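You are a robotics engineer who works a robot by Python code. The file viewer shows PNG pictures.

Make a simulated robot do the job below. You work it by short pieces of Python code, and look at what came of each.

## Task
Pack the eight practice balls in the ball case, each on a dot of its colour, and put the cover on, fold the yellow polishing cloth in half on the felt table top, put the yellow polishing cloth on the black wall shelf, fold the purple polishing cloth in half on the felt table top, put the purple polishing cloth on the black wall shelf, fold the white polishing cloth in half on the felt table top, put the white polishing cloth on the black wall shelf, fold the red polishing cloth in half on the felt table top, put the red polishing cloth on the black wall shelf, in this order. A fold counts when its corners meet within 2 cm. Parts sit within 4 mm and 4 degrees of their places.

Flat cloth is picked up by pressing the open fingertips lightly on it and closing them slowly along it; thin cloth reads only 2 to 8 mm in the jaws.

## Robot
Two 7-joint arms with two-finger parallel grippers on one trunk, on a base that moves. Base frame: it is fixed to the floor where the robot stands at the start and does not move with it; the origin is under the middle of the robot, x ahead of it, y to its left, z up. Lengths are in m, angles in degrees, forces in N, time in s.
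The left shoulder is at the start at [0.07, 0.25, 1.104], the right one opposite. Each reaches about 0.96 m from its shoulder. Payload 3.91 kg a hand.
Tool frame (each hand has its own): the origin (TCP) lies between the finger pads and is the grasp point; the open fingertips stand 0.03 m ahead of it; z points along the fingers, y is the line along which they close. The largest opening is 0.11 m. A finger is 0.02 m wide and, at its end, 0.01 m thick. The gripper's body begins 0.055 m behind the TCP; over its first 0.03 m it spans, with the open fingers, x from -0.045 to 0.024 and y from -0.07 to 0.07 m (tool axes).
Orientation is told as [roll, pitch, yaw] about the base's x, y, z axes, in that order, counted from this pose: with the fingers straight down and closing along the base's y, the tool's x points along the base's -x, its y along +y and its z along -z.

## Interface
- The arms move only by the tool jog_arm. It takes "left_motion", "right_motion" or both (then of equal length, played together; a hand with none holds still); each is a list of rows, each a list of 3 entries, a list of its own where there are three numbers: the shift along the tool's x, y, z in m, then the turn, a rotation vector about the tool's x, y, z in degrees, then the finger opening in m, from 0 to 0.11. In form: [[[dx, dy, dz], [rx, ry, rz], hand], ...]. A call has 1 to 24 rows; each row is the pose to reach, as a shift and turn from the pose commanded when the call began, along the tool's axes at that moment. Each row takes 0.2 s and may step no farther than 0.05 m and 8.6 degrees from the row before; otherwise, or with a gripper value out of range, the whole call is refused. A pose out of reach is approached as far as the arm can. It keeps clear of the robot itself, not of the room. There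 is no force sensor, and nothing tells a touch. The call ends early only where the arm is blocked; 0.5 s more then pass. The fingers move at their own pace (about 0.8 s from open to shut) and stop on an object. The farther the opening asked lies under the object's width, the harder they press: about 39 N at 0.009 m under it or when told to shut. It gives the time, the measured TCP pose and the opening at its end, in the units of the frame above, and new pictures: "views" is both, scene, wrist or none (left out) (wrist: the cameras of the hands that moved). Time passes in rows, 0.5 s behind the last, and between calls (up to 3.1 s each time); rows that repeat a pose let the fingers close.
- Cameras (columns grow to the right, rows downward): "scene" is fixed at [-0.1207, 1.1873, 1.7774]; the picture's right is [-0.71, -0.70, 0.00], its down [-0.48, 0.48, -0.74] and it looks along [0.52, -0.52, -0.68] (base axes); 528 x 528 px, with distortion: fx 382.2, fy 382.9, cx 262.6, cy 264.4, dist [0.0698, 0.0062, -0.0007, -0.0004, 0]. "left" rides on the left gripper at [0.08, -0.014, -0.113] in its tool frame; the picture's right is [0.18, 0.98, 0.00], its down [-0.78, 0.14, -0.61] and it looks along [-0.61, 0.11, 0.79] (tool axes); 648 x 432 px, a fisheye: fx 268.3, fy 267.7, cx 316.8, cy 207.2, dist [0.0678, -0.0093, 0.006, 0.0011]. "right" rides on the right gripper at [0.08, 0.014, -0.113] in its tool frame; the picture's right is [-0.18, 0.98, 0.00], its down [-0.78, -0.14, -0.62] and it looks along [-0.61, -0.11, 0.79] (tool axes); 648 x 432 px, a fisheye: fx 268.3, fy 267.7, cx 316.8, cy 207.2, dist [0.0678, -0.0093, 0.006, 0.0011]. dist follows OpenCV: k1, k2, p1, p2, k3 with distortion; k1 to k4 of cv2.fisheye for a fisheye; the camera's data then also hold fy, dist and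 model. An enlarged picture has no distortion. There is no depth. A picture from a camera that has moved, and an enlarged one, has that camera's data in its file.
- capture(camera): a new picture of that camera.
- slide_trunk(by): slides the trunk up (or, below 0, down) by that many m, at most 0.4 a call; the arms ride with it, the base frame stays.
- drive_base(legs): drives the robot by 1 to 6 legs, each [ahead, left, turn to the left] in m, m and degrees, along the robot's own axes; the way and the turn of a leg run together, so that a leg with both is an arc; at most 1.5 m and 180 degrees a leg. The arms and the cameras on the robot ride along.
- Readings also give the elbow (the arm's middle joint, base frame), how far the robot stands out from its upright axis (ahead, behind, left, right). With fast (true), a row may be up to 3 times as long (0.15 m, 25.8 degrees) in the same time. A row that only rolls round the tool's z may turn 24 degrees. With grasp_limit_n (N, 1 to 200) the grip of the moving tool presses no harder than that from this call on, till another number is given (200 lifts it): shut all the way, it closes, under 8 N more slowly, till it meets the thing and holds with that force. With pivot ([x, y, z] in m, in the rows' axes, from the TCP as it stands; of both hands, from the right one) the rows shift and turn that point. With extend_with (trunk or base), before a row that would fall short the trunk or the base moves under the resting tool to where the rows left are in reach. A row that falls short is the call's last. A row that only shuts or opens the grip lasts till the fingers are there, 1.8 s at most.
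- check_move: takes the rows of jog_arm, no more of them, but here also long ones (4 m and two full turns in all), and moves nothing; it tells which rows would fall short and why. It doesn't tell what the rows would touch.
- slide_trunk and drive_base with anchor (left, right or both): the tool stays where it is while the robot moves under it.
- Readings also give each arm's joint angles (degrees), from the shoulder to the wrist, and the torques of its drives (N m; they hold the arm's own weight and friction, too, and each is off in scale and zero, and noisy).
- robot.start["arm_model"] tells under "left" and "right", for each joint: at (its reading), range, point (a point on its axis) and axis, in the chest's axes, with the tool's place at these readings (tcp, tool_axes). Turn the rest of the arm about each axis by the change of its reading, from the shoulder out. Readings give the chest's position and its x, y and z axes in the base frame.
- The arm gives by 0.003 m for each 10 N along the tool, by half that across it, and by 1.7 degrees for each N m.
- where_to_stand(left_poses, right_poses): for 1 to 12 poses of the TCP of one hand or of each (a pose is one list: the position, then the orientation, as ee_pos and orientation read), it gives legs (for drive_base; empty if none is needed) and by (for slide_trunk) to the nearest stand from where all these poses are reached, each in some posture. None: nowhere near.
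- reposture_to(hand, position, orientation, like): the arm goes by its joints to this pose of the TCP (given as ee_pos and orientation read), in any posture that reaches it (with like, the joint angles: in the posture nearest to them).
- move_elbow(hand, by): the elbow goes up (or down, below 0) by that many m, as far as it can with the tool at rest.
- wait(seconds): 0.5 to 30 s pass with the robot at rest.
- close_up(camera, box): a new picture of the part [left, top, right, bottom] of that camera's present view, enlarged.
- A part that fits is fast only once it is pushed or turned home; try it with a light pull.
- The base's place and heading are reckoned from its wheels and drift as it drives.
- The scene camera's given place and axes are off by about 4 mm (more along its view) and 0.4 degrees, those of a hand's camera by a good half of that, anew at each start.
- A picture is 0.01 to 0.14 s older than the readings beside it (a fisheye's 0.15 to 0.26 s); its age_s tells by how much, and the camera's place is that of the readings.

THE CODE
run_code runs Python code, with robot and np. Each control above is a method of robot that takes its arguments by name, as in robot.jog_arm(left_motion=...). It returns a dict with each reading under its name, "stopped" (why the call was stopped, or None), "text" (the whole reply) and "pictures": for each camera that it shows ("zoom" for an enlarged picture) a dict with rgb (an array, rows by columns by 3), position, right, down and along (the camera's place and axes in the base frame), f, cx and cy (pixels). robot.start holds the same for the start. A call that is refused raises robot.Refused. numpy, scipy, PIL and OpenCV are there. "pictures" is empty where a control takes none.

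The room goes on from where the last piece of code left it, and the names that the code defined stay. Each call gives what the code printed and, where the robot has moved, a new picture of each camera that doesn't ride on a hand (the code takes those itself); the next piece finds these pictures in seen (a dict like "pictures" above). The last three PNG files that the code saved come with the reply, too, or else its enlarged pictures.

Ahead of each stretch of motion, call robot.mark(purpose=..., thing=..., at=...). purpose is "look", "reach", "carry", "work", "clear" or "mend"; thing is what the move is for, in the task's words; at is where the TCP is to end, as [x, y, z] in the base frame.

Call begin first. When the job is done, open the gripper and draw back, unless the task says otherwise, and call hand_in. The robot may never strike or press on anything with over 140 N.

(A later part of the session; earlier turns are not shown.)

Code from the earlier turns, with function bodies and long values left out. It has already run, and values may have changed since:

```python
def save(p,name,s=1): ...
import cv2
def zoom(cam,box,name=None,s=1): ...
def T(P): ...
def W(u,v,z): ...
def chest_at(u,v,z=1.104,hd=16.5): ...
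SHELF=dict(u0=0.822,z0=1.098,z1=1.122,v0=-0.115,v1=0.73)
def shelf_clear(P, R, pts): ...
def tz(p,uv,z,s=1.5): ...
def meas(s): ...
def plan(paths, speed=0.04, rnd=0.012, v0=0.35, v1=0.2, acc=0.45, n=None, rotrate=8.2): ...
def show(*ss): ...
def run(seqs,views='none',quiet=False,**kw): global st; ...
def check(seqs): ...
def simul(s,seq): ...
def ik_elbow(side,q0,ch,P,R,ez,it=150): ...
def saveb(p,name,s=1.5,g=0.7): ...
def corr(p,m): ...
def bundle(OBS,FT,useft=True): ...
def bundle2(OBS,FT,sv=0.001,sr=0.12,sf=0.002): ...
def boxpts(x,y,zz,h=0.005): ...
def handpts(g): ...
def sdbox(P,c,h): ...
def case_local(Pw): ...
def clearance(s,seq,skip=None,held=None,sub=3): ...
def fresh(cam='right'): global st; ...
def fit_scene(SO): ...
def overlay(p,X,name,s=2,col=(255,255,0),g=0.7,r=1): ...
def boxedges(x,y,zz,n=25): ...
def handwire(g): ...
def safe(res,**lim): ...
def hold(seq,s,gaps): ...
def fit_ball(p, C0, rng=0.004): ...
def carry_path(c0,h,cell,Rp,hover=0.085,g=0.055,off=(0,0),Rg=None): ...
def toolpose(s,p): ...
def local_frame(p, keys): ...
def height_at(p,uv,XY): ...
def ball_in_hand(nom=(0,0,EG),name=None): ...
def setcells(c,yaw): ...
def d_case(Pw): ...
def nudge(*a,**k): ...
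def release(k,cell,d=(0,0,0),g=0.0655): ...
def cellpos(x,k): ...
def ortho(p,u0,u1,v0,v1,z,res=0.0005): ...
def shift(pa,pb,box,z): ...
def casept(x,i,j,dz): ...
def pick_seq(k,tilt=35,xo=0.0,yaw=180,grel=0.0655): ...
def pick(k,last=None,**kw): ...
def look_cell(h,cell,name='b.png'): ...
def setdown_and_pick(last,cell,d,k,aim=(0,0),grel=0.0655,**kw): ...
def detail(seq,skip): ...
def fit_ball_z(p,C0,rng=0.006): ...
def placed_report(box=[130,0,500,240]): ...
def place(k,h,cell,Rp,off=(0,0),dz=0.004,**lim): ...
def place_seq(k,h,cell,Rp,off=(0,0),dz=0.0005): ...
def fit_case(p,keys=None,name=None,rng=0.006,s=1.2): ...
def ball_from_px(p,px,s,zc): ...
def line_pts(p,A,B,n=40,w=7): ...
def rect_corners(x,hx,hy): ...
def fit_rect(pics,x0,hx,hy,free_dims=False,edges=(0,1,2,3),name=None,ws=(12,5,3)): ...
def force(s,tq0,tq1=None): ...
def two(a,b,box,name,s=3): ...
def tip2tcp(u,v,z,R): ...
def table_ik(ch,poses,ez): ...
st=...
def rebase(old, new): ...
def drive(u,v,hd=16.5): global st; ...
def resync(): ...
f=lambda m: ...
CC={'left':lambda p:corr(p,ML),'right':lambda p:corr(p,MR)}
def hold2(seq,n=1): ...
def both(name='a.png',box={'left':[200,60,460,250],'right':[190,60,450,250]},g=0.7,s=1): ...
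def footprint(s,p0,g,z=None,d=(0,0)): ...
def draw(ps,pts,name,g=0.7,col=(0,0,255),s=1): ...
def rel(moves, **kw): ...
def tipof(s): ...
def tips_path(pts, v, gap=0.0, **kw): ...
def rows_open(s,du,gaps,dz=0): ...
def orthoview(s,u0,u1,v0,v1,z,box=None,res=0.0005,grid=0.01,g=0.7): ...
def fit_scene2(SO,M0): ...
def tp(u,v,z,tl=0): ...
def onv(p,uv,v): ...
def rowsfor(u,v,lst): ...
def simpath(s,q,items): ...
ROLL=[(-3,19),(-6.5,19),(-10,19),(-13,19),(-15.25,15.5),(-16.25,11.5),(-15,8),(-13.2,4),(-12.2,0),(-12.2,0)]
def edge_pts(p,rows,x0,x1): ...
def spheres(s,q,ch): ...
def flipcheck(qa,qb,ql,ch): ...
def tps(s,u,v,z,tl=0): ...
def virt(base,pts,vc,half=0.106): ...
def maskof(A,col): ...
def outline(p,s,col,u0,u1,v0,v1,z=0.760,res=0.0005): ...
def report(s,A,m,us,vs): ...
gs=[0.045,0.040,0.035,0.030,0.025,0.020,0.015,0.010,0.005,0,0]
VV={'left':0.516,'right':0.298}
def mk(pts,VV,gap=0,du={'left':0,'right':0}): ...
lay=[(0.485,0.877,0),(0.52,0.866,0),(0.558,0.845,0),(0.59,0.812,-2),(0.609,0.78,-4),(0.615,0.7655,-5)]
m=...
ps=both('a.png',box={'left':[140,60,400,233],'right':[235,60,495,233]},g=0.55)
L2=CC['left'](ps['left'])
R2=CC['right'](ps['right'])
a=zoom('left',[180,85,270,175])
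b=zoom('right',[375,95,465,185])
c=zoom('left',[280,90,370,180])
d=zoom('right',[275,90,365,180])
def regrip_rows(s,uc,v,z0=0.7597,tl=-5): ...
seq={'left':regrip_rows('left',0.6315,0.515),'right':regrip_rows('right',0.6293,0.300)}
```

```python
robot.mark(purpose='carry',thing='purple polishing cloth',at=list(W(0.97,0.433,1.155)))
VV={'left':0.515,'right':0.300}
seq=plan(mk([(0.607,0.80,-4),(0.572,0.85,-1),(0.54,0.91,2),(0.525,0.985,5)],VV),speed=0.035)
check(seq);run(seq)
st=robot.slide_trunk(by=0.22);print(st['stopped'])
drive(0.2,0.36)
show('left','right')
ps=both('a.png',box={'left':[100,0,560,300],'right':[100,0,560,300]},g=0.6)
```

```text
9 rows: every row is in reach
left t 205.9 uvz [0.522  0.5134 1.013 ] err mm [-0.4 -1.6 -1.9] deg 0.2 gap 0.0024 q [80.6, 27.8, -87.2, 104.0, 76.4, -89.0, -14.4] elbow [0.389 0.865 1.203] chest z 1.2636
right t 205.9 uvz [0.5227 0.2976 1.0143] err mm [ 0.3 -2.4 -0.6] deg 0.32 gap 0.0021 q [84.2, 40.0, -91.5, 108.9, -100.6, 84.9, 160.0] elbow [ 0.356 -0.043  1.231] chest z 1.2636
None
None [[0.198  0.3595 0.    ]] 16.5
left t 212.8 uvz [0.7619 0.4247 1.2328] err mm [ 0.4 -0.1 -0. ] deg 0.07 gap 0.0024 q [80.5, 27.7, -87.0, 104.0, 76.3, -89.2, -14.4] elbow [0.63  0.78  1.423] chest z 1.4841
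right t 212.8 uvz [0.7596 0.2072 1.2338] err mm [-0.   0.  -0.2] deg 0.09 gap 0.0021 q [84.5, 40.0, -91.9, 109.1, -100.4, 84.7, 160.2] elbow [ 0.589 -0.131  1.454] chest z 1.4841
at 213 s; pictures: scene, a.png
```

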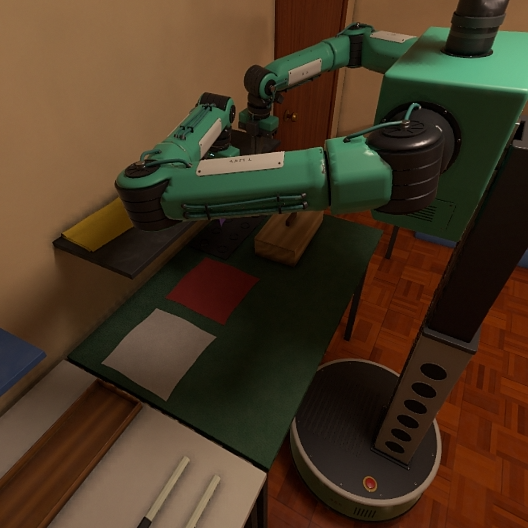

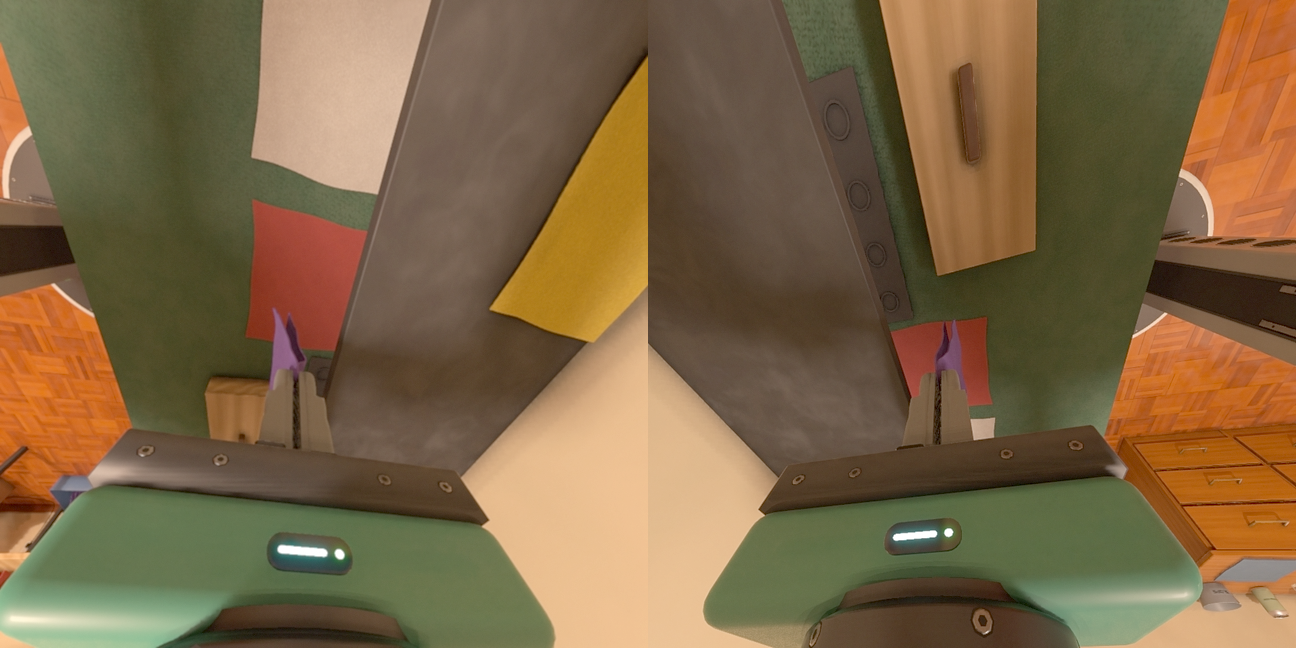

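```python
L2=CC['left'](ps['left']);R2=CC['right'](ps['right'])
print('yellow',tz(L2,(490,310),1.121,1),tz(L2,(593,342),1.128,1))
for b in [(440,0),(385,200),(336,380)]: print('front L',tz(L2,b,1.119,1))
for b in [(775,0),(830,170),(880,320)]: print('front R',tz(R2,(b[0]-648,b[1]),1.119,1))
print('back',tz(L2,(470,465),1.119,1),tz(R2,(0,345),1.119,1))
print('red',tz(L2,(253,200),0.76,1),tz(L2,(246,337),0.76,1),'white',tz(L2,(251,157),0.76,1))
p=zoom('right',[250,0,520,120]);saveb(p,'a.png',1.5,0.6)
p0=robot.capture(camera='right')['pictures']['right'];saveb(p0,'b.png',2,0.6)
```

```text
yellow [[0.9496 0.4799 1.121 ]] [[1.0794 0.4703 1.128 ]]
front L [[0.8154 0.6091 1.119 ]]
front L [[0.8186 0.5331 1.119 ]]
front L [[0.8252 0.3882 1.119 ]]
front R [[0.8224 0.0145 1.119 ]]
front R [[0.8231 0.0778 1.119 ]]
front R [[0.8228 0.1779 1.119 ]]
back [[1.087  0.2666 1.119 ]] [[1.0887 0.1602 1.119 ]]
red [[0.7098 0.5383 0.76  ]] [[0.7102 0.2898 0.76  ]] white [[0.703  0.5901 0.76  ]]
at 213 s; pictures: a.png, b.png
```

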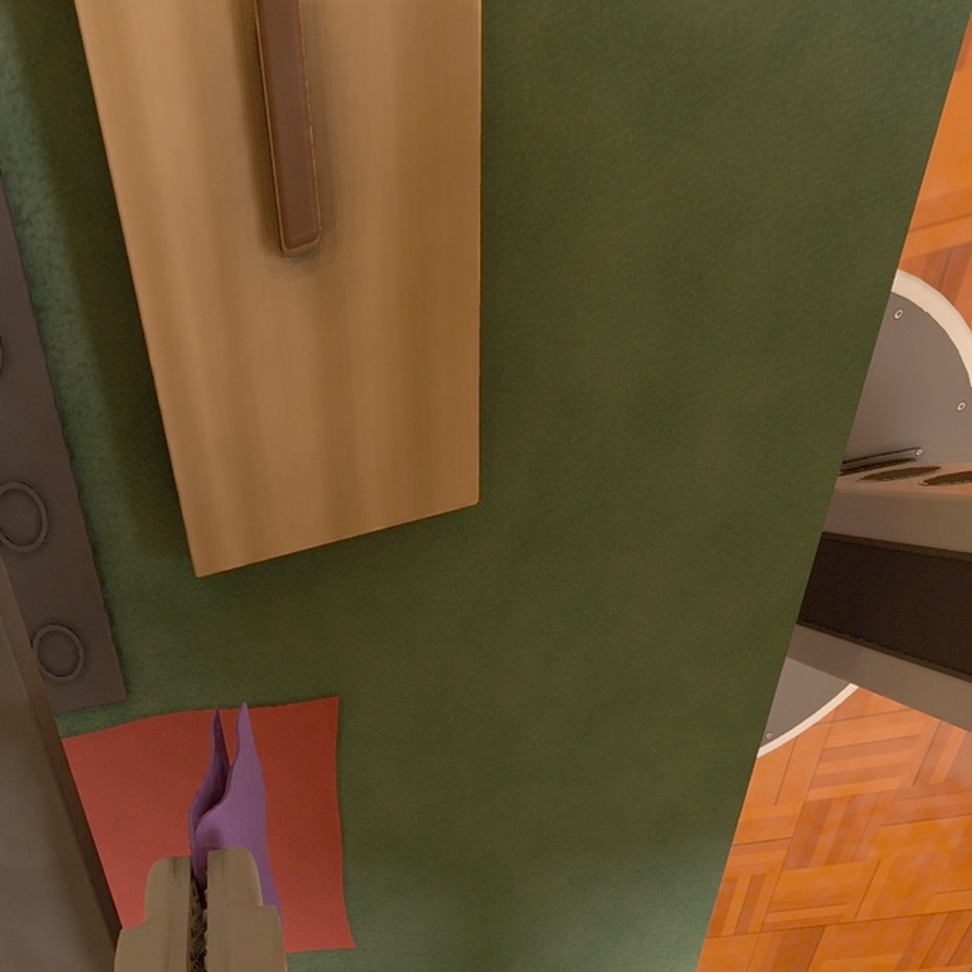

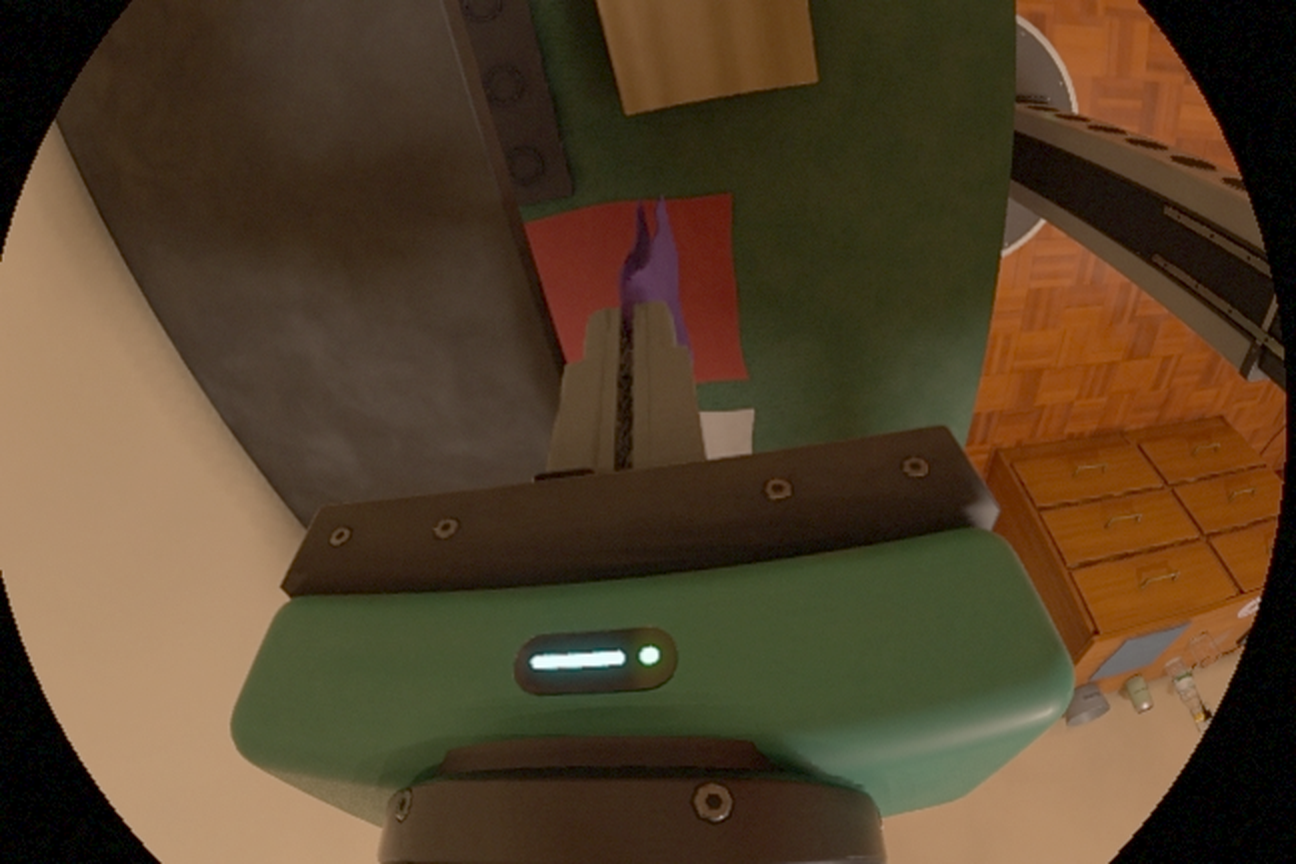

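```python
VV={'left':0.433,'right':0.2158}
seq=hold2(plan(mk([(0.82,1.202,6),(0.88,1.186,7),(0.93,1.16,7),(0.962,1.137,7),(0.976,1.1258,7)],VV),speed=0.026),1)
check(seq);run(seq)
robot.mark(purpose='clear',thing='purple polishing cloth',at=list(W(0.95,0.433,1.21)))
seq={s:[(*tps(s,u,v,z,7),g) for u,z,g in[(0.976,1.1258,0.008),(0.976,1.1262,0.016),(0.976,1.129,0.021),(0.974,1.142,0.024),(0.968,1.162,0.03),(0.958,1.178,0.036),(0.955,1.181,0.04),(0.955,1.181,0.04)]] for s,v in VV.items()}
run(seq)
ps=both('a.png',box={'left':[160,50,420,223],'right':[215,50,475,223]},g=0.55)
```

```text
12 rows: every row is in reach
left t 215.8 uvz [0.9722 0.4339 1.1568] err mm [-0.2  0.9  1.2] deg 0.25 gap 0.0024 q [77.3, 11.0, -86.8, 53.5, 74.5, -77.7, -46.4] elbow [0.658 0.668 1.397] chest z 1.4823
right t 215.8 uvz [0.9729 0.2147 1.1568] err mm [ 0.6 -1.1  1.2] deg 0.3 gap 0.0021 q [79.0, 19.3, -90.7, 58.3, -101.5, 75.2, 130.9] elbow [0.651 0.001 1.41 ] chest z 1.4823
left t 219.0 uvz [0.9524 0.4327 1.2115] err mm [ 1.1 -0.3  0.7] deg 0.24 gap 0.0395 q [81.3, 14.5, -86.5, 62.5, 76.2, -82.4, -41.5] elbow [0.657 0.692 1.423] chest z 1.4832
right t 219.0 uvz [0.9529 0.2178 1.2118] err mm [1.6 2.  1. ] deg 0.41 gap 0.0396 q [83.6, 23.1, -91.0, 67.2, -99.1, 79.4, 135.4] elbow [ 0.644 -0.029  1.44 ] chest z 1.4832
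at 219 s; pictures: scene, a.png
```

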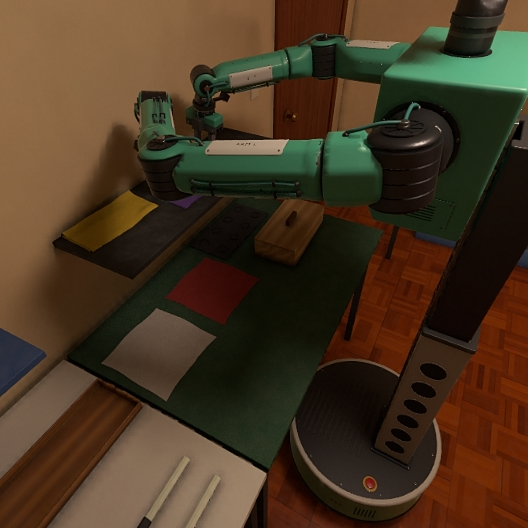

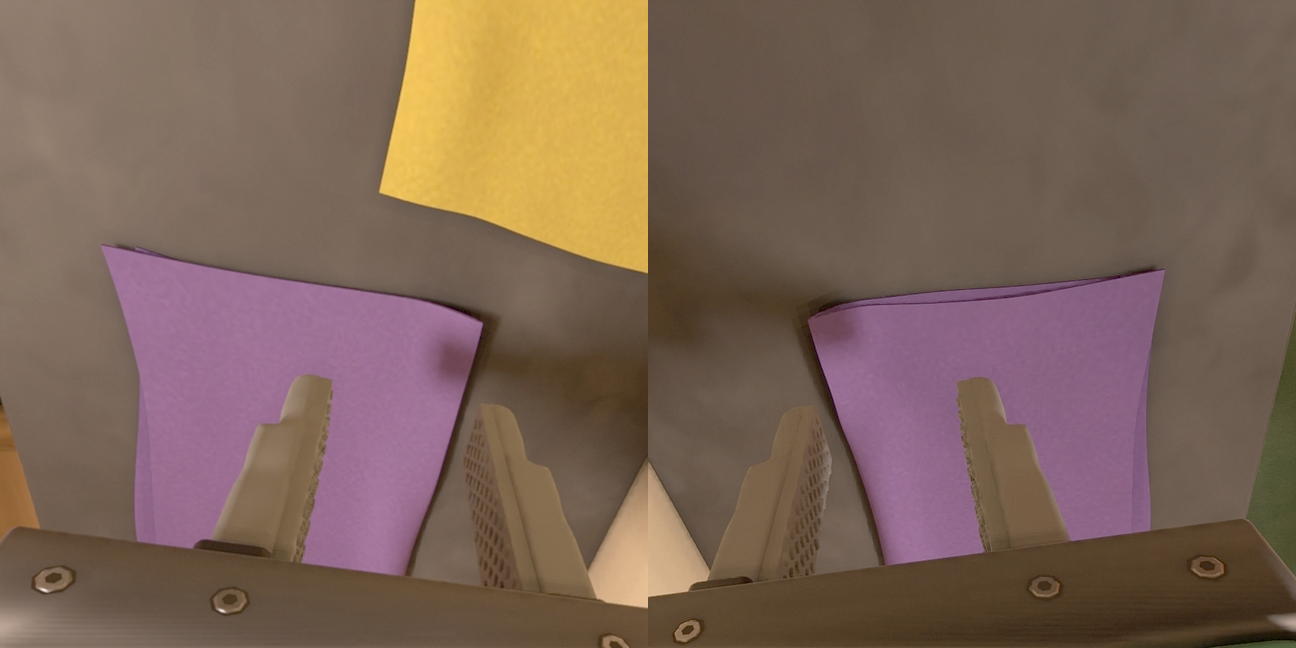

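```python
L2=CC['left'](ps['left']);R2=CC['right'](ps['right'])
print('L top',tz(L2,(102,245),1.121,1),'bottom',tz(L2,(135,248),1.12,1),'crease',tz(L2,(482,323),1.128,1))
print('R top',tz(R2,(1165-648,270),1.121,1),'bottom edge',tz(R2,(1125-648,275),1.12,1),'crease',tz(R2,(808-648,319),1.128,1))
a=zoom('left',[180,95,270,185]);b=zoom('right',[375,100,465,190])
saveb({'rgb':np.hstack([a['rgb'],b['rgb']])},'a.png',1,0.5)
```

```text
L top [[0.8625 0.4512 1.121 ]] bottom [[0.8721 0.4515 1.12  ]] crease [[0.9895 0.4456 1.128 ]]
R top [[0.8678 0.2043 1.121 ]] bottom edge [[0.88   0.2043 1.12  ]] crease [[0.99   0.2006 1.128 ]]
at 219 s; pictures: a.png
```

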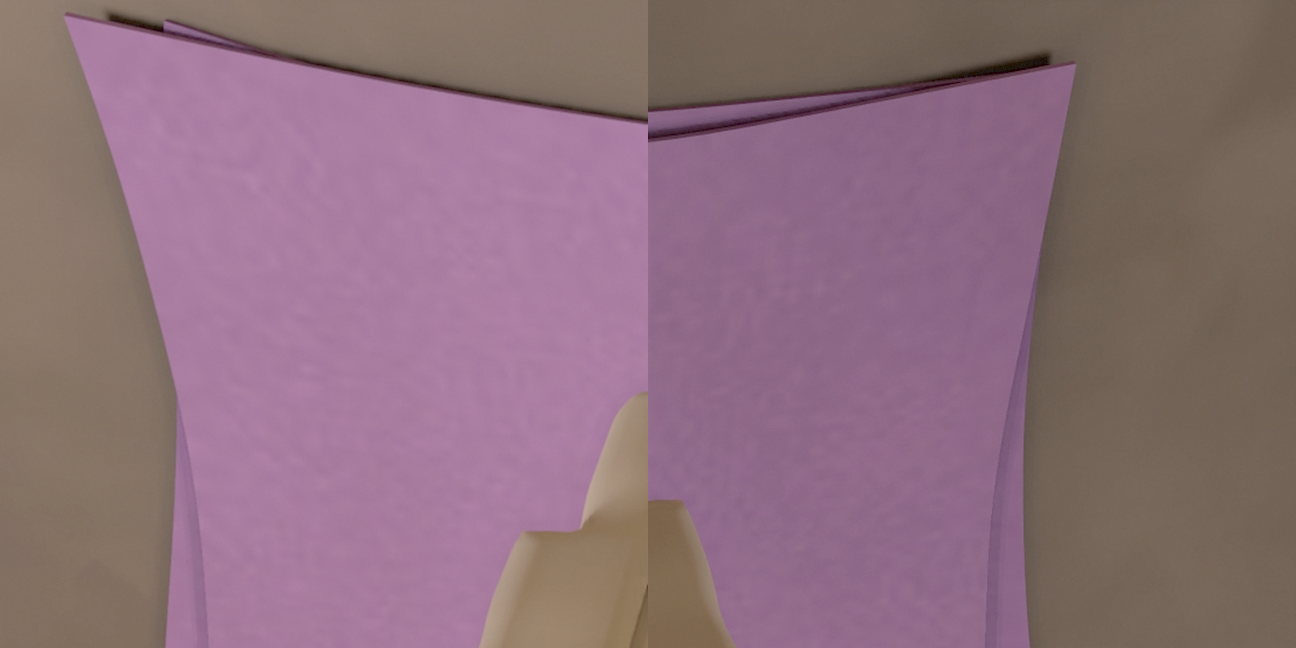

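```python
print(SHELF)
PP=[('pinch',0.833,0.76,0),('l1',0.815,0.80,10),('l2',0.76,0.85,12),('hang',0.59,0.893,0),('lay1',0.68,0.845,0),('lay',0.738,0.765,-5),('rel',0.738,0.795,-5),('up',0.62,0.95,8)]
for b in [(0.075,0.73,1.15,16.5),(0.085,0.70,1.15,14),(0.10,0.66,1.12,16.5)]:
    ch=chest_at(*b);print(b,np.hypot(0.383-b[0],0.80-b[1]))
    for nm,u,z,tl in PP:
        o=nm
        for s,v in(('left',0.818),('right',0.604)):
            P,R=tps(s,u,v,z,tl);q,e,pts=ik_elbow(s,st[s+'_joint angles'],ch,P,R,b[2]-(0.08 if z<0.83 else 0.04));o+=f' | {q.round(0).astype(int)} e{e:.2f} {T(pts[3])[0].round(2)} sh{shelf_clear(P,R,pts):.3f}'
        print(o)
```

```text
{'u0': 0.818, 'z0': 1.098, 'z1': 1.122, 'v0': -0.1, 'v1': 0.737}
(0.075, 0.73, 1.15, 16.5) 0.3158543968349974
pinch | [ 79   8 -97  44  88 -76 -53] e0.00 [0.53 1.02 1.07] sh0.075 | [ 79  13 -96  47 -92  76 126] e0.00 [0.53 0.41 1.07] sh0.050
l1 | [ 78  18 -90  66  73 -76 -40] e0.00 [0.52 1.08 1.07] sh0.054 | [  78   22  -89   68 -107   75  139] e0.00 [0.51 0.35 1.07] sh0.023
l2 | [ 84  24 -94  84  74 -77 -28] e0.00 [0.51 1.13 1.11] sh0.068 | [  84   29  -93   86 -105   77  149] e0.00 [0.5  0.3  1.11] sh0.041
hang | [ 83  32 -88 110  84 -91 -13] e0.00 [0.49 1.17 1.11] sh0.170 | [ 83  37 -87 112 -96  91 164] e0.00 [0.47 0.25 1.11] sh0.157
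lay1 | [ 84  27 -94  91  84 -83 -25] e0.00 [0.51 1.14 1.11] sh0.095 | [ 84  31 -94  93 -96  83 152] e0.00 [0.49 0.29 1.11] sh0.074
lay | [ 78  19 -96  69  87 -80 -39] e0.00 [0.52 1.09 1.07] sh0.084 | [ 78  23 -96  71 -94  80 139] e0.00 [0.51 0.34 1.07] sh0.061
rel | [ 78  20 -91  71  85 -85 -38] e0.00 [0.52 1.1  1.07] sh0.064 | [ 78  24 -90  73 -96  85 140] e0.00 [0.51 0.34 1.07] sh0.036
up | [ 83  31 -79 110  79 -97 -13] e0.00 [0.49 1.17 1.11] sh0.141 | [  82   36  -78  112 -101   97  164] e0.00 [0.47 0.26 1.11] sh0.127
(0.085, 0.7, 1.15, 14) 0.314331035693264
pinch | [ 78  18 -95  55  86 -76 -50] e0.00 [0.55 1.03 1.07] sh0.075 | [ 79   6 -98  44 -92  76 126] e0.00 [0.53 0.41 1.07] sh0.050
l1 | [ 77  26 -89  74  72 -76 -38] e0.00 [0.53 1.09 1.07] sh0.054 | [  78   15  -90   66 -107   76  140] e0.00 [0.52 0.34 1.07] sh0.023
l2 | [ 83  33 -93  90  74 -78 -27] e0.00 [0.52 1.13 1.11] sh0.068 | [  84   22  -94   84 -105   77  151] e0.00 [0.51 0.3  1.11] sh0.041
hang | [ 82  40 -87 115  84 -91 -13] e0.00 [0.49 1.17 1.11] sh0.170 | [ 83  30 -88 110 -96  91 167] e0.00 [0.49 0.25 1.11] sh0.157
lay1 | [ 83  35 -94  97  84 -83 -25] e0.00 [0.51 1.14 1.11] sh0.095 | [ 84  25 -94  91 -96  83 155] e0.00 [0.5  0.28 1.11] sh0.074
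lay | [ 77  27 -95  77  86 -80 -37] e0.00 [0.53 1.09 1.07] sh0.084 | [ 78  17 -97  69 -93  80 141] e0.00 [0.52 0.33 1.07] sh0.061
rel | [ 77  28 -90  78  84 -85 -37] e0.00 [0.52 1.1  1.07] sh0.064 | [ 78  18 -91  71 -95  85 141] e0.00 [0.52 0.33 1.07] sh0.036
up | [ 82  40 -78 116  80 -97 -13] e0.00 [0.49 1.17 1.11] sh0.141 | [  83   29  -79  110 -101   97  166] e0.00 [0.49 0.25 1.11] sh0.127
(0.1, 0.66, 1.12, 16.5) 0.3157356489216889
pinch | [ 78  21 -89  60  82 -81 -50] e0.00 [0.54 1.04 1.04] sh0.075 | [ 78   9 -91  53 -98  81 134] e0.00 [0.56 0.36 1.04] sh0.050
l1 | [ 77  29 -84  78  71 -80 -40] e0.00 [0.52 1.08 1.04] sh0.054 | [  78   17  -86   72 -109   81  146] e0.00 [0.55 0.31 1.04] sh0.023
l2 | [ 83  35 -88  94  74 -82 -31] e0.00 [0.5  1.12 1.08] sh0.068 | [  84   22  -90   88 -107   83  156] e0.00 [0.54 0.28 1.08] sh0.041
hang | [ 82  43 -81 118  86 -95 -16] e0.00 [0.47 1.17 1.08] sh0.170 | [  74   26  -73  112 -100  104  172] e0.03 [0.52 0.25 1.03] sh0.157
lay1 | [ 83  38 -89 101  84 -88 -27] e0.00 [0.49 1.14 1.08] sh0.095 | [ 84  24 -90  95 -96  88 161] e0.00 [0.54 0.26 1.08] sh0.074
lay | [ 77  30 -90  81  84 -85 -39] e0.00 [0.51 1.09 1.04] sh0.084 | [ 78  18 -92  75 -95  85 147] e0.00 [0.55 0.3  1.04] sh0.061
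rel | [ 76  31 -85  82  83 -90 -38] e0.00 [0.51 1.1  1.04] sh0.064 | [ 78  18 -87  76 -97  89 148] e0.00 [0.55 0.3  1.04] sh0.036
up | [  81   42  -72  118   82 -102  -17] e0.00 [0.48 1.16 1.08] sh0.141 | [  82   26  -73  112 -100  104  172] e0.00 [0.53 0.25 1.07] sh0.127
at 219 s; pictures: none, as the robot has not moved
```

```python
robot.mark(purpose='reach',thing='white polishing cloth',at=list(W(0.833,0.818,0.79)))
seq=plan(mk([(0.88,1.205,7),(0.775,1.225,8)],{'left':0.446,'right':0.232},gap=0.05),speed=0.045)
run(seq)
drive(0.075,0.73)
st=robot.slide_trunk(by=-0.36);print(st['stopped'])
st=robot.wait(seconds=0.5);resync()
show('left','right')
ps=both('a.png',box={'left':[200,30,600,260],'right':[40,30,440,260]},g=0.6)
```

```text
left t 221.0 uvz [0.7679 0.4469 1.2568] err mm [-2.9  0.9  2.1] deg 0.36 gap 0.0498 q [82.3, 31.0, -85.8, 106.6, 75.8, -89.7, -15.2] elbow [0.62  0.797 1.439] chest z 1.4827
right t 221.0 uvz [0.7685 0.2332 1.2564] err mm [-2.3  1.2  1.7] deg 0.25 gap 0.0496 q [86.6, 36.7, -91.1, 108.6, -101.5, 85.3, 162.8] elbow [ 0.606 -0.111  1.464] chest z 1.4827
None [[0.071  0.7356 0.    ]] 16.7
None
left t 230.4 uvz [0.6403 0.825  0.897 ] err mm [ 0.8 -0.9 -0.2] deg 0.05 gap 0.0498 q [82.0, 30.9, -85.8, 106.3, 75.5, -89.5, -15.4] elbow [0.491 1.177 1.077] chest z 1.1248
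right t 230.4 uvz [0.6423 0.6128 0.8981] err mm [-0.1 -0.1  0.5] deg 0.05 gap 0.0496 q [86.1, 36.6, -90.9, 108.3, -101.9, 85.4, 162.5] elbow [0.477 0.266 1.1  ] chest z 1.1248
at 230 s; pictures: scene, a.png
```

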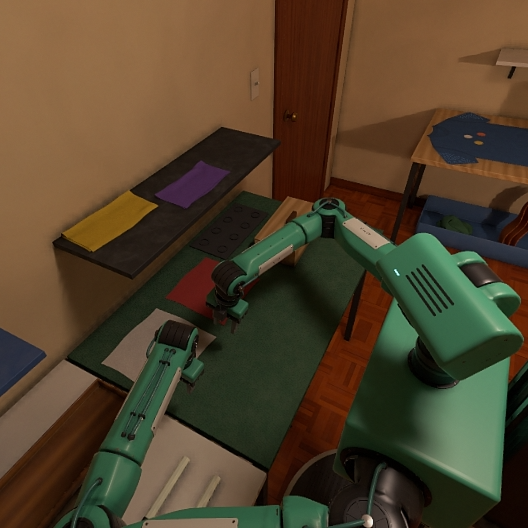

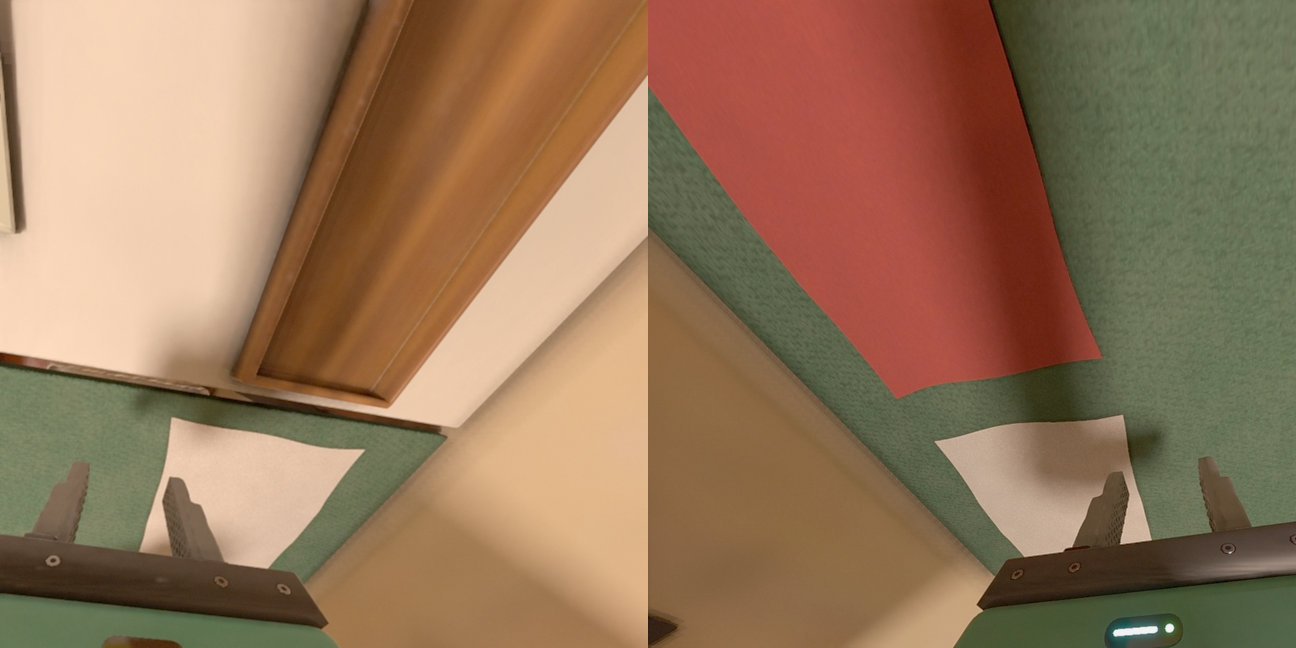

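```python
L2=CC['left'](ps['left']);R2=CC['right'](ps['right'])
print(tz(L2,(171,417),0.76,1),tz(L2,(364,450),0.76,1),tz(L2,(270,435),0.76,1))
print(tz(R2,(1123-648,415),0.76,1),tz(R2,(934-648,441),0.76,1),tz(R2,(1020-648,423),0.76,1))
seq=hold2(plan(mk([(0.73,0.83,10),(0.80,0.792,7),(0.831,0.779,1)],{'left':0.817,'right':0.599},gap=0.05),speed=0.035),1)
check(seq)
print([float(round(x[3],3)) for x in simul('right',seq['right'])]);print(simul('right',seq['right'])[-1],simul('left',seq['left'])[-1])
```

```text
[[0.6993 0.8444 0.76  ]] [[0.956  0.8408 0.76  ]] [[0.8179 0.8417 0.76  ]]
[[0.6999 0.5965 0.76  ]] [[0.9504 0.5932 0.76  ]] [[0.8203 0.5884 0.76  ]]
9 rows: every row is in reach
[0.12, 0.097, 0.074, 0.051, 0.035, 0.028, 0.028, 0.031, 0.031]
(array([ 80.,  18., -91.,  55., -96.,  80., 129.]), np.float64(0.0), array([0.53, 0.39, 1.06]), np.float64(0.031)) (array([ 78.,  10., -87.,  50.,  79., -83., -50.]), np.float64(0.0), array([0.53, 1.04, 1.04]), np.float64(0.059))
at 230 s; pictures: scene
```

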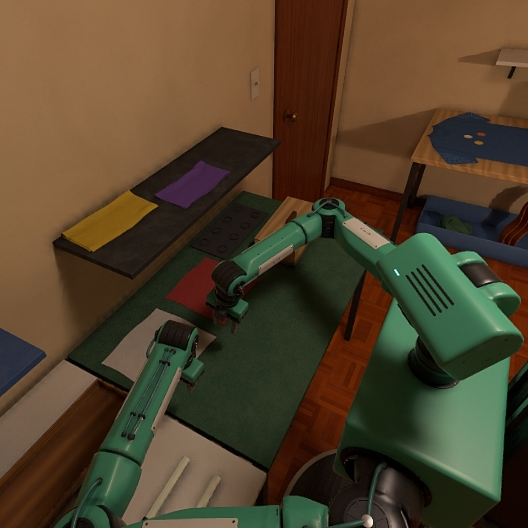

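```python
SHELF['u0']=0.813
seq=hold2(plan(mk([(0.72,0.815,9),(0.785,0.785,6),(0.8265,0.774,1)],{'left':0.824,'right':0.605},gap=0.05),speed=0.035),1)
print([float(round(x[3],3)) for x in simul('right',seq['right'])])
run(seq)
ps={s:zoom(s,[100,40,540,230]) for s in('left','right')}
ims=[]
for s,(v0,v1) in(('left',(0.79,0.858)),('right',(0.565,0.64))):
    A,m,us,vs=outline(ps[s],s,'white',0.68,0.98,v0,v1);B=(255*(A/255.)**0.6).astype(np.uint8);B[m^cv2.erode(m.astype(np.uint8),np.ones((3,3))).astype(bool)]=[255,0,0];ims.append(B)
    try: report(s,A,m,us,vs)
    except Exception as e: print(e)
save({'rgb':np.hstack(ims)},'a.png',1.5)
saveb({'rgb':np.hstack([ps['left']['rgb'],ps['right']['rgb']])},'b.png',1,0.6)
```

```text
[0.116, 0.096, 0.078, 0.058, 0.042, 0.034, 0.034, 0.036, 0.036]
left t 232.7 uvz [0.8272 0.8222 0.8033] err mm [ 1.2 -1.8 -0.7] deg 0.25 gap 0.0498 q [77.1, 11.5, -85.0, 53.0, 77.4, -83.3, -48.8] elbow [0.529 1.047 1.04 ] chest z 1.1244
right t 232.7 uvz [0.8255 0.605  0.8032] err mm [-0.5 -0.  -0.8] deg 0.45 gap 0.0496 q [79.3, 18.5, -90.2, 58.1, -97.7, 80.4, 130.4] elbow [0.524 0.382 1.053] chest z 1.1244
left side edge [(np.float64(0.712), np.float64(0.843)), (np.float64(0.767), np.float64(0.841)), (np.float64(0.797), np.float64(0.842)), (np.float64(0.827), np.float64(0.8395)), (np.float64(0.857), np.float64(0.8295)), (np.float64(0.887), np.float64(0.809)), (np.float64(0.942), np.float64(0.8395))]
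  in 0.008 near 0.7015 far 0.9525 mid 0.8270 len 0.2510
  in 0.017 near 0.7030 far 0.9530 mid 0.8280 len 0.2500
  in 0.027 near 0.7045 far 0.9535 mid 0.8290 len 0.2490
zero-size array to reduction operation minimum which has no identity
at 233 s; pictures: scene, a.png, b.png
```

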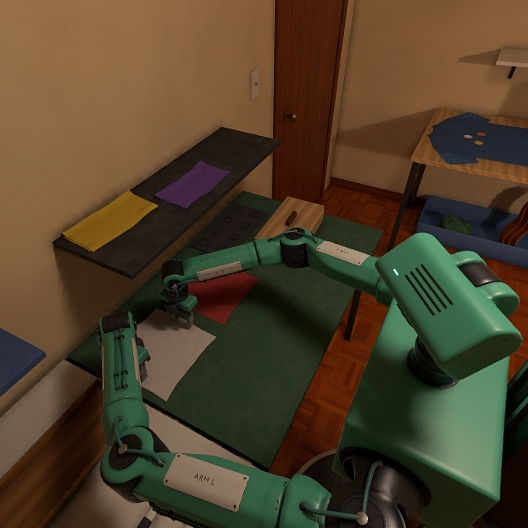

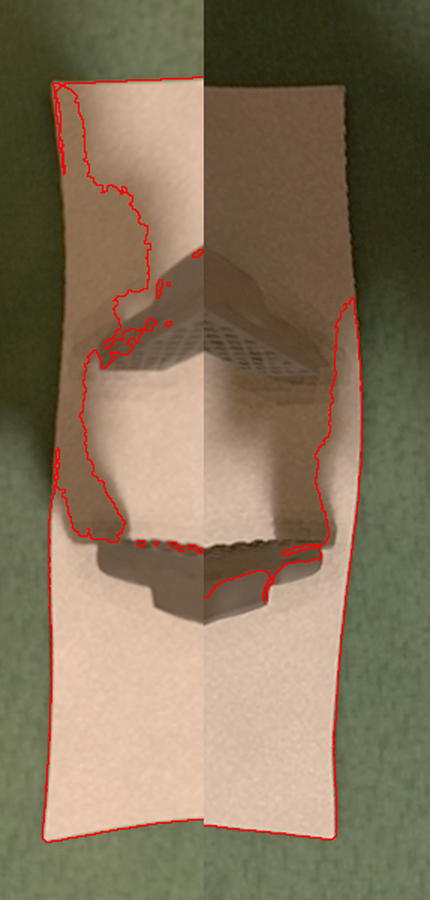

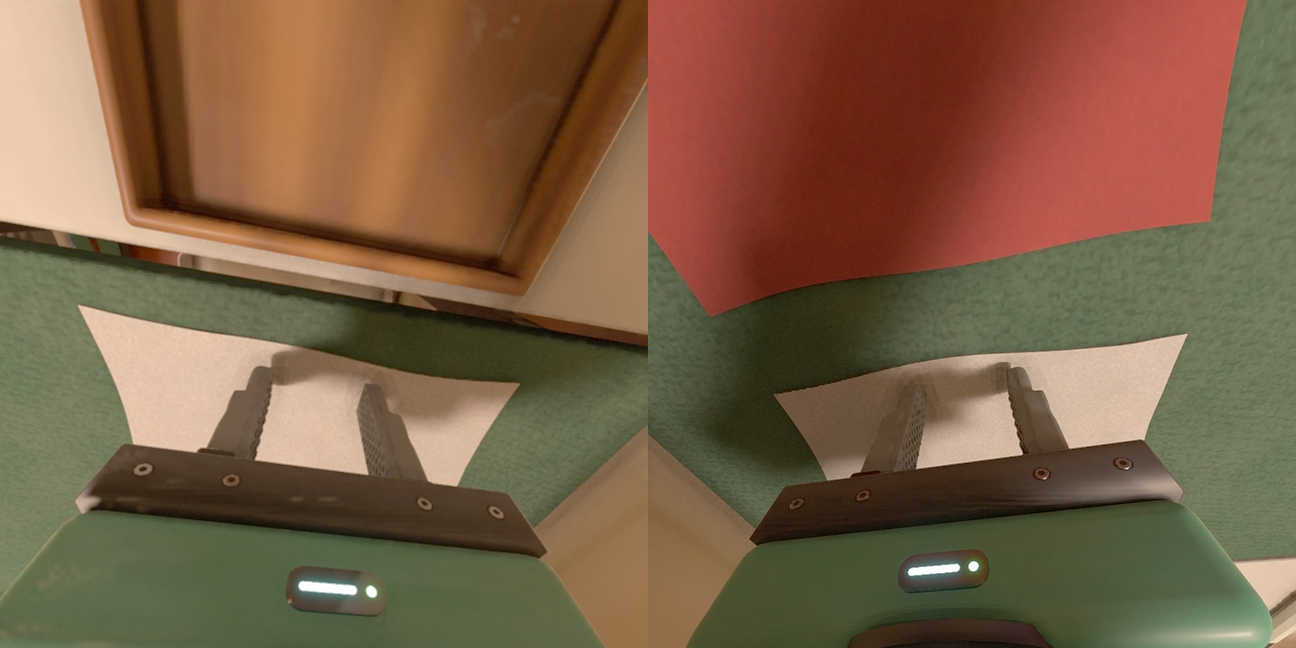

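```python
G={'left':(0.8268,0.824),'right':(0.8268,0.605)}
TQ={s:np.array(st[s+'_joint torques']) for s in G}
seq={s:[(*tps(s,u,v,z,0),0.05) for z in(0.767,0.762,0.7593,0.7593)] for s,(u,v) in G.items()}
run(seq)
for s in seq: force(s,TQ[s]);P,R=meas(s);print(T(P+R[:,2]*0.03))
ps=both('a.png',box={'left':[200,70,440,230],'right':[200,70,440,230]},g=0.6)
```

```text
left t 233.7 uvz [0.8271 0.8225 0.7924] err mm [ 0.3 -1.5  3.1] deg 0.2 gap 0.0498 q [77.4, 10.5, -87.2, 50.6, 79.8, -82.3, -50.0] elbow [0.527 1.047 1.036] chest z 1.1223
right t 233.7 uvz [0.827  0.6048 0.7913] err mm [ 0.2 -0.2  2. ] deg 0.14 gap 0.0494 q [79.0, 17.4, -91.1, 55.4, -96.4, 80.1, 128.9] elbow [0.527 0.387 1.05 ] chest z 1.1223
left dtq [-3.31 -0.19 -1.42 -1.39 -0.06 -0.04 -0.12] F(uvz) [-2.7  0.7  6.2]
[[0.8271 0.8225 0.7624]]
right dtq [-4.3   0.17 -2.49 -0.28  0.19  0.47  0.03] F(uvz) [1.6 0.6 5.8]
[[0.8271 0.6048 0.7613]]
at 234 s; pictures: scene, a.png
```

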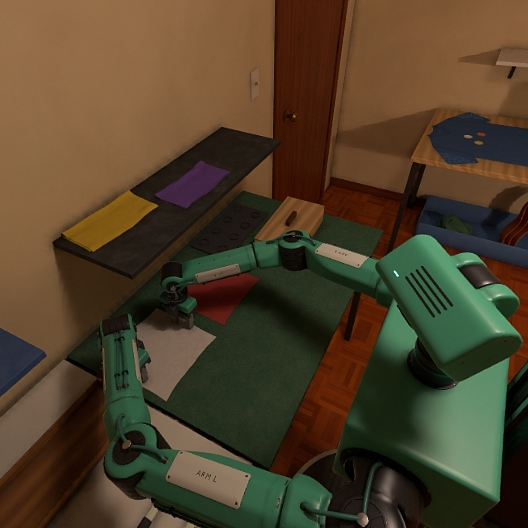

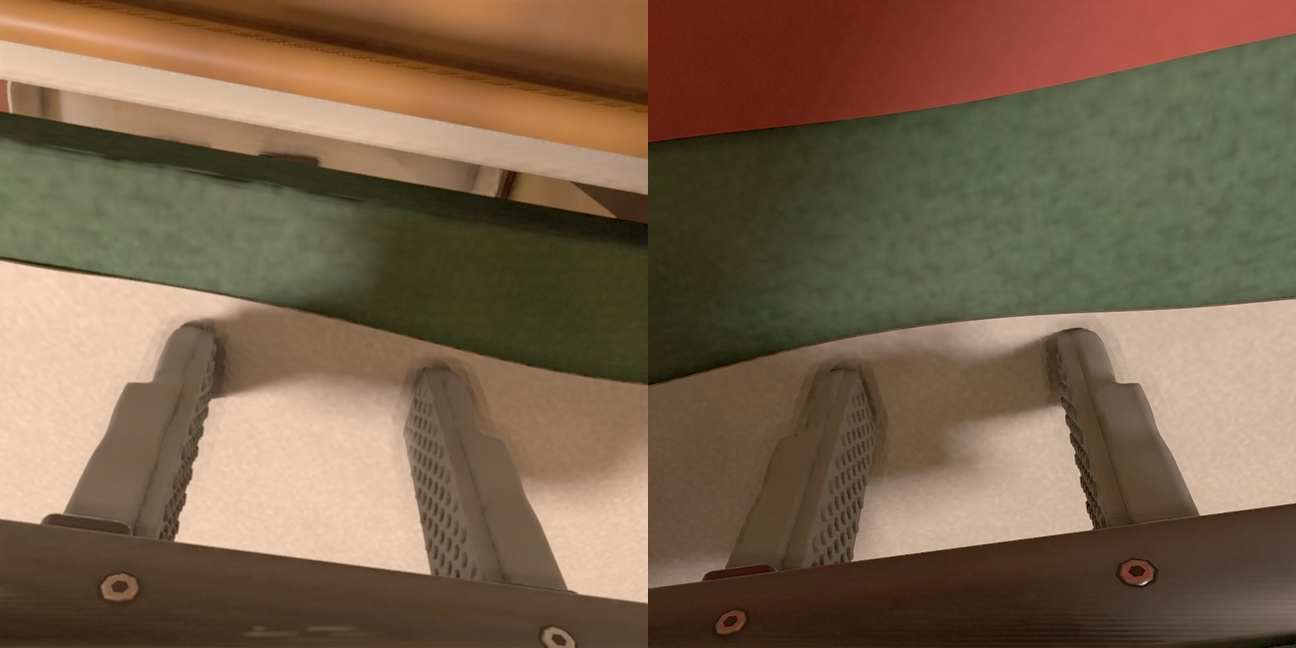

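```python
robot.mark(purpose='work',thing='white polishing cloth',at=list(W(0.73,0.82,0.795)))
rel({'left':[((0,0,0),g) for g in gs],'right':[((0,0,0),g) for g in gs]})
ps=both('a.png',box={'left':[110,40,530,230],'right':[110,40,530,230]},g=0.55)
pz=both('b.png',box={'left':[260,100,370,210],'right':[265,100,375,210]},g=0.6)
```

```text
left t 238.1 uvz [0.827  0.8225 0.7923] err mm [ 0.2 -1.5  3. ] deg 0.3 gap 0.0021 q [77.3, 10.6, -87.0, 50.6, 79.8, -82.3, -50.1] elbow [0.53  1.043 1.037] chest z 1.1222
right t 238.1 uvz [0.8265 0.6041 0.792 ] err mm [-0.3 -0.9  2.7] deg 0.25 gap 0.0025 q [79.1, 17.3, -91.2, 55.5, -96.5, 80.3, 129.1] elbow [0.528 0.391 1.046] chest z 1.1222
at 238 s; pictures: scene, a.png, b.png
```

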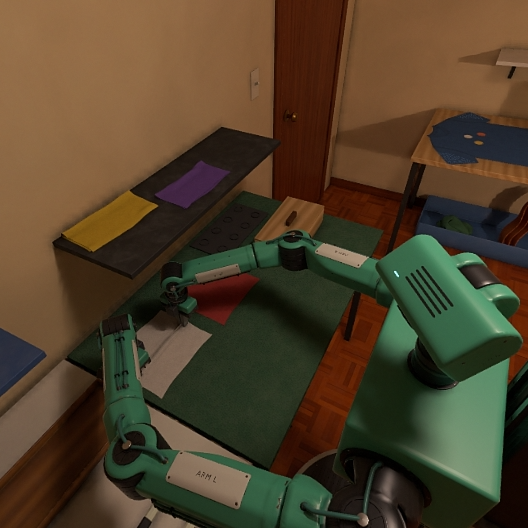

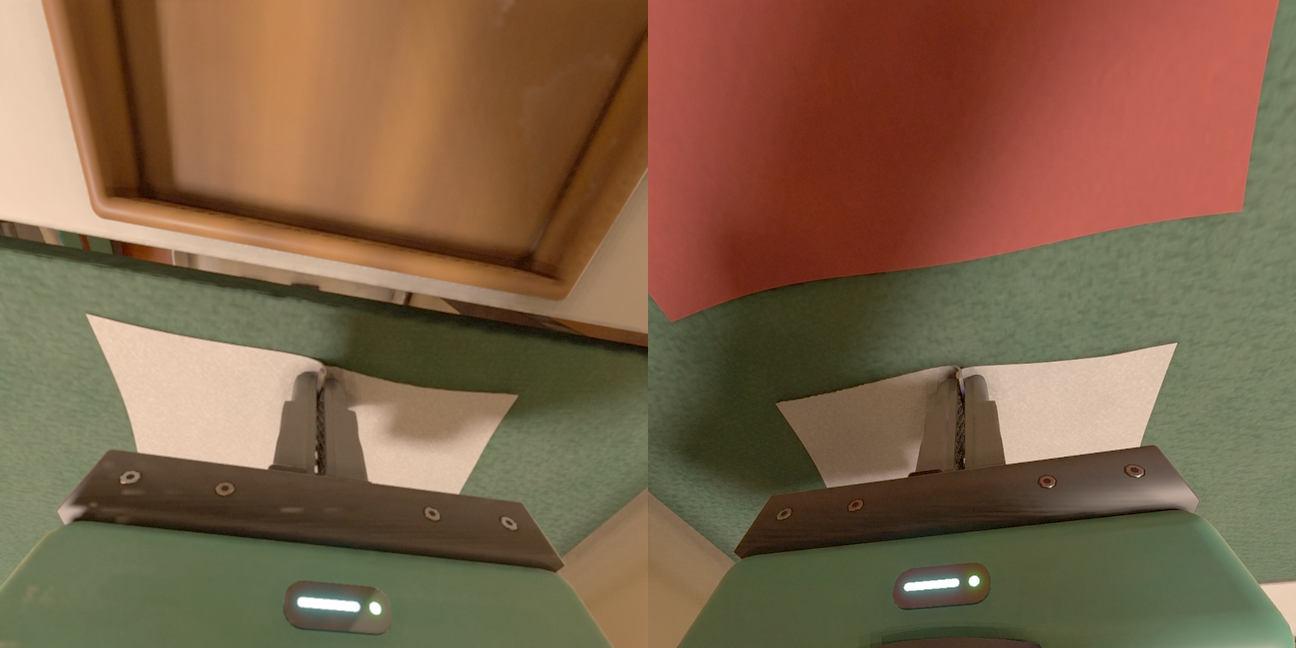

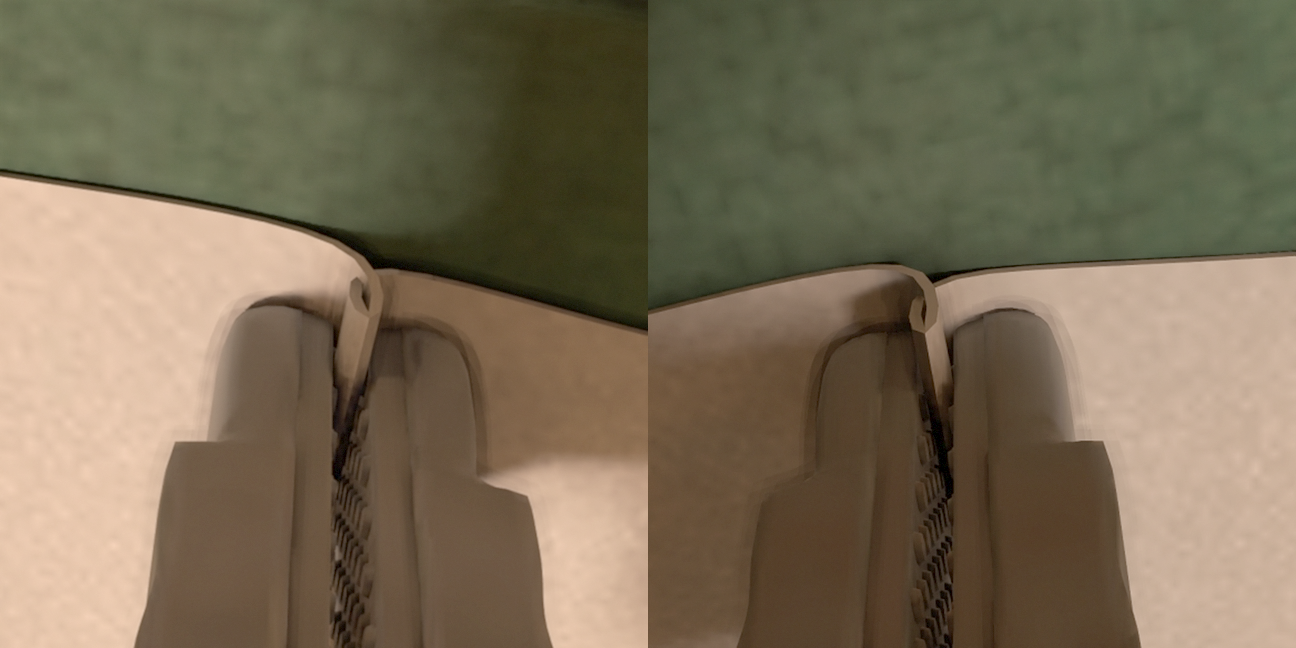

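```python
L2=CC['left'](ps['left']);R2=CC['right'](ps['right'])
print('L',tz(L2,(86,314),0.76,1),tz(L2,(518,395),0.76,1));print('R',tz(R2,(1178-648,343),0.76,1),tz(R2,(776-648,403),0.76,1))
VV={'left':0.823,'right':0.605}
seq=hold2(plan(mk([(0.823,0.773,7),(0.806,0.803,19),(0.765,0.848,23),(0.70,0.884,15),(0.585,0.893,0)],VV),speed=0.03,rotrate=6),1)
cl=[float(round(x[3],3)) for x in simul('right',seq['right'])];print(cl)
check(seq)
assert min(cl)>0.028
run(seq)
ps=both('a.png',box={'left':[240,50,400,210],'right':[240,50,400,210]},g=0.6)
```

```text
L [[0.7168 0.8444 0.76  ]] [[0.9339 0.8402 0.76  ]]
R [[0.7167 0.5965 0.76  ]] [[0.9321 0.5926 0.76  ]]
[0.045, 0.038, 0.041, 0.051, 0.063, 0.076, 0.085, 0.089, 0.103, 0.122, 0.138, 0.15, 0.157, 0.157]
14 rows: every row is in reach
left t 241.2 uvz [0.5838 0.8216 0.9234] err mm [-1.2 -1.4  0.4] deg 0.3 gap 0.0021 q [84.0, 31.2, -84.2, 111.3, 85.7, -94.3, -10.7] elbow [0.49  1.179 1.086] chest z 1.1223
right t 241.2 uvz [0.5868 0.604  0.9223] err mm [ 1.8 -1.  -0.7] deg 0.1 gap 0.0025 q [88.8, 39.3, -89.8, 114.3, -91.3, 89.9, 165.5] elbow [0.468 0.252 1.115] chest z 1.1223
at 241 s; pictures: scene, a.png
```

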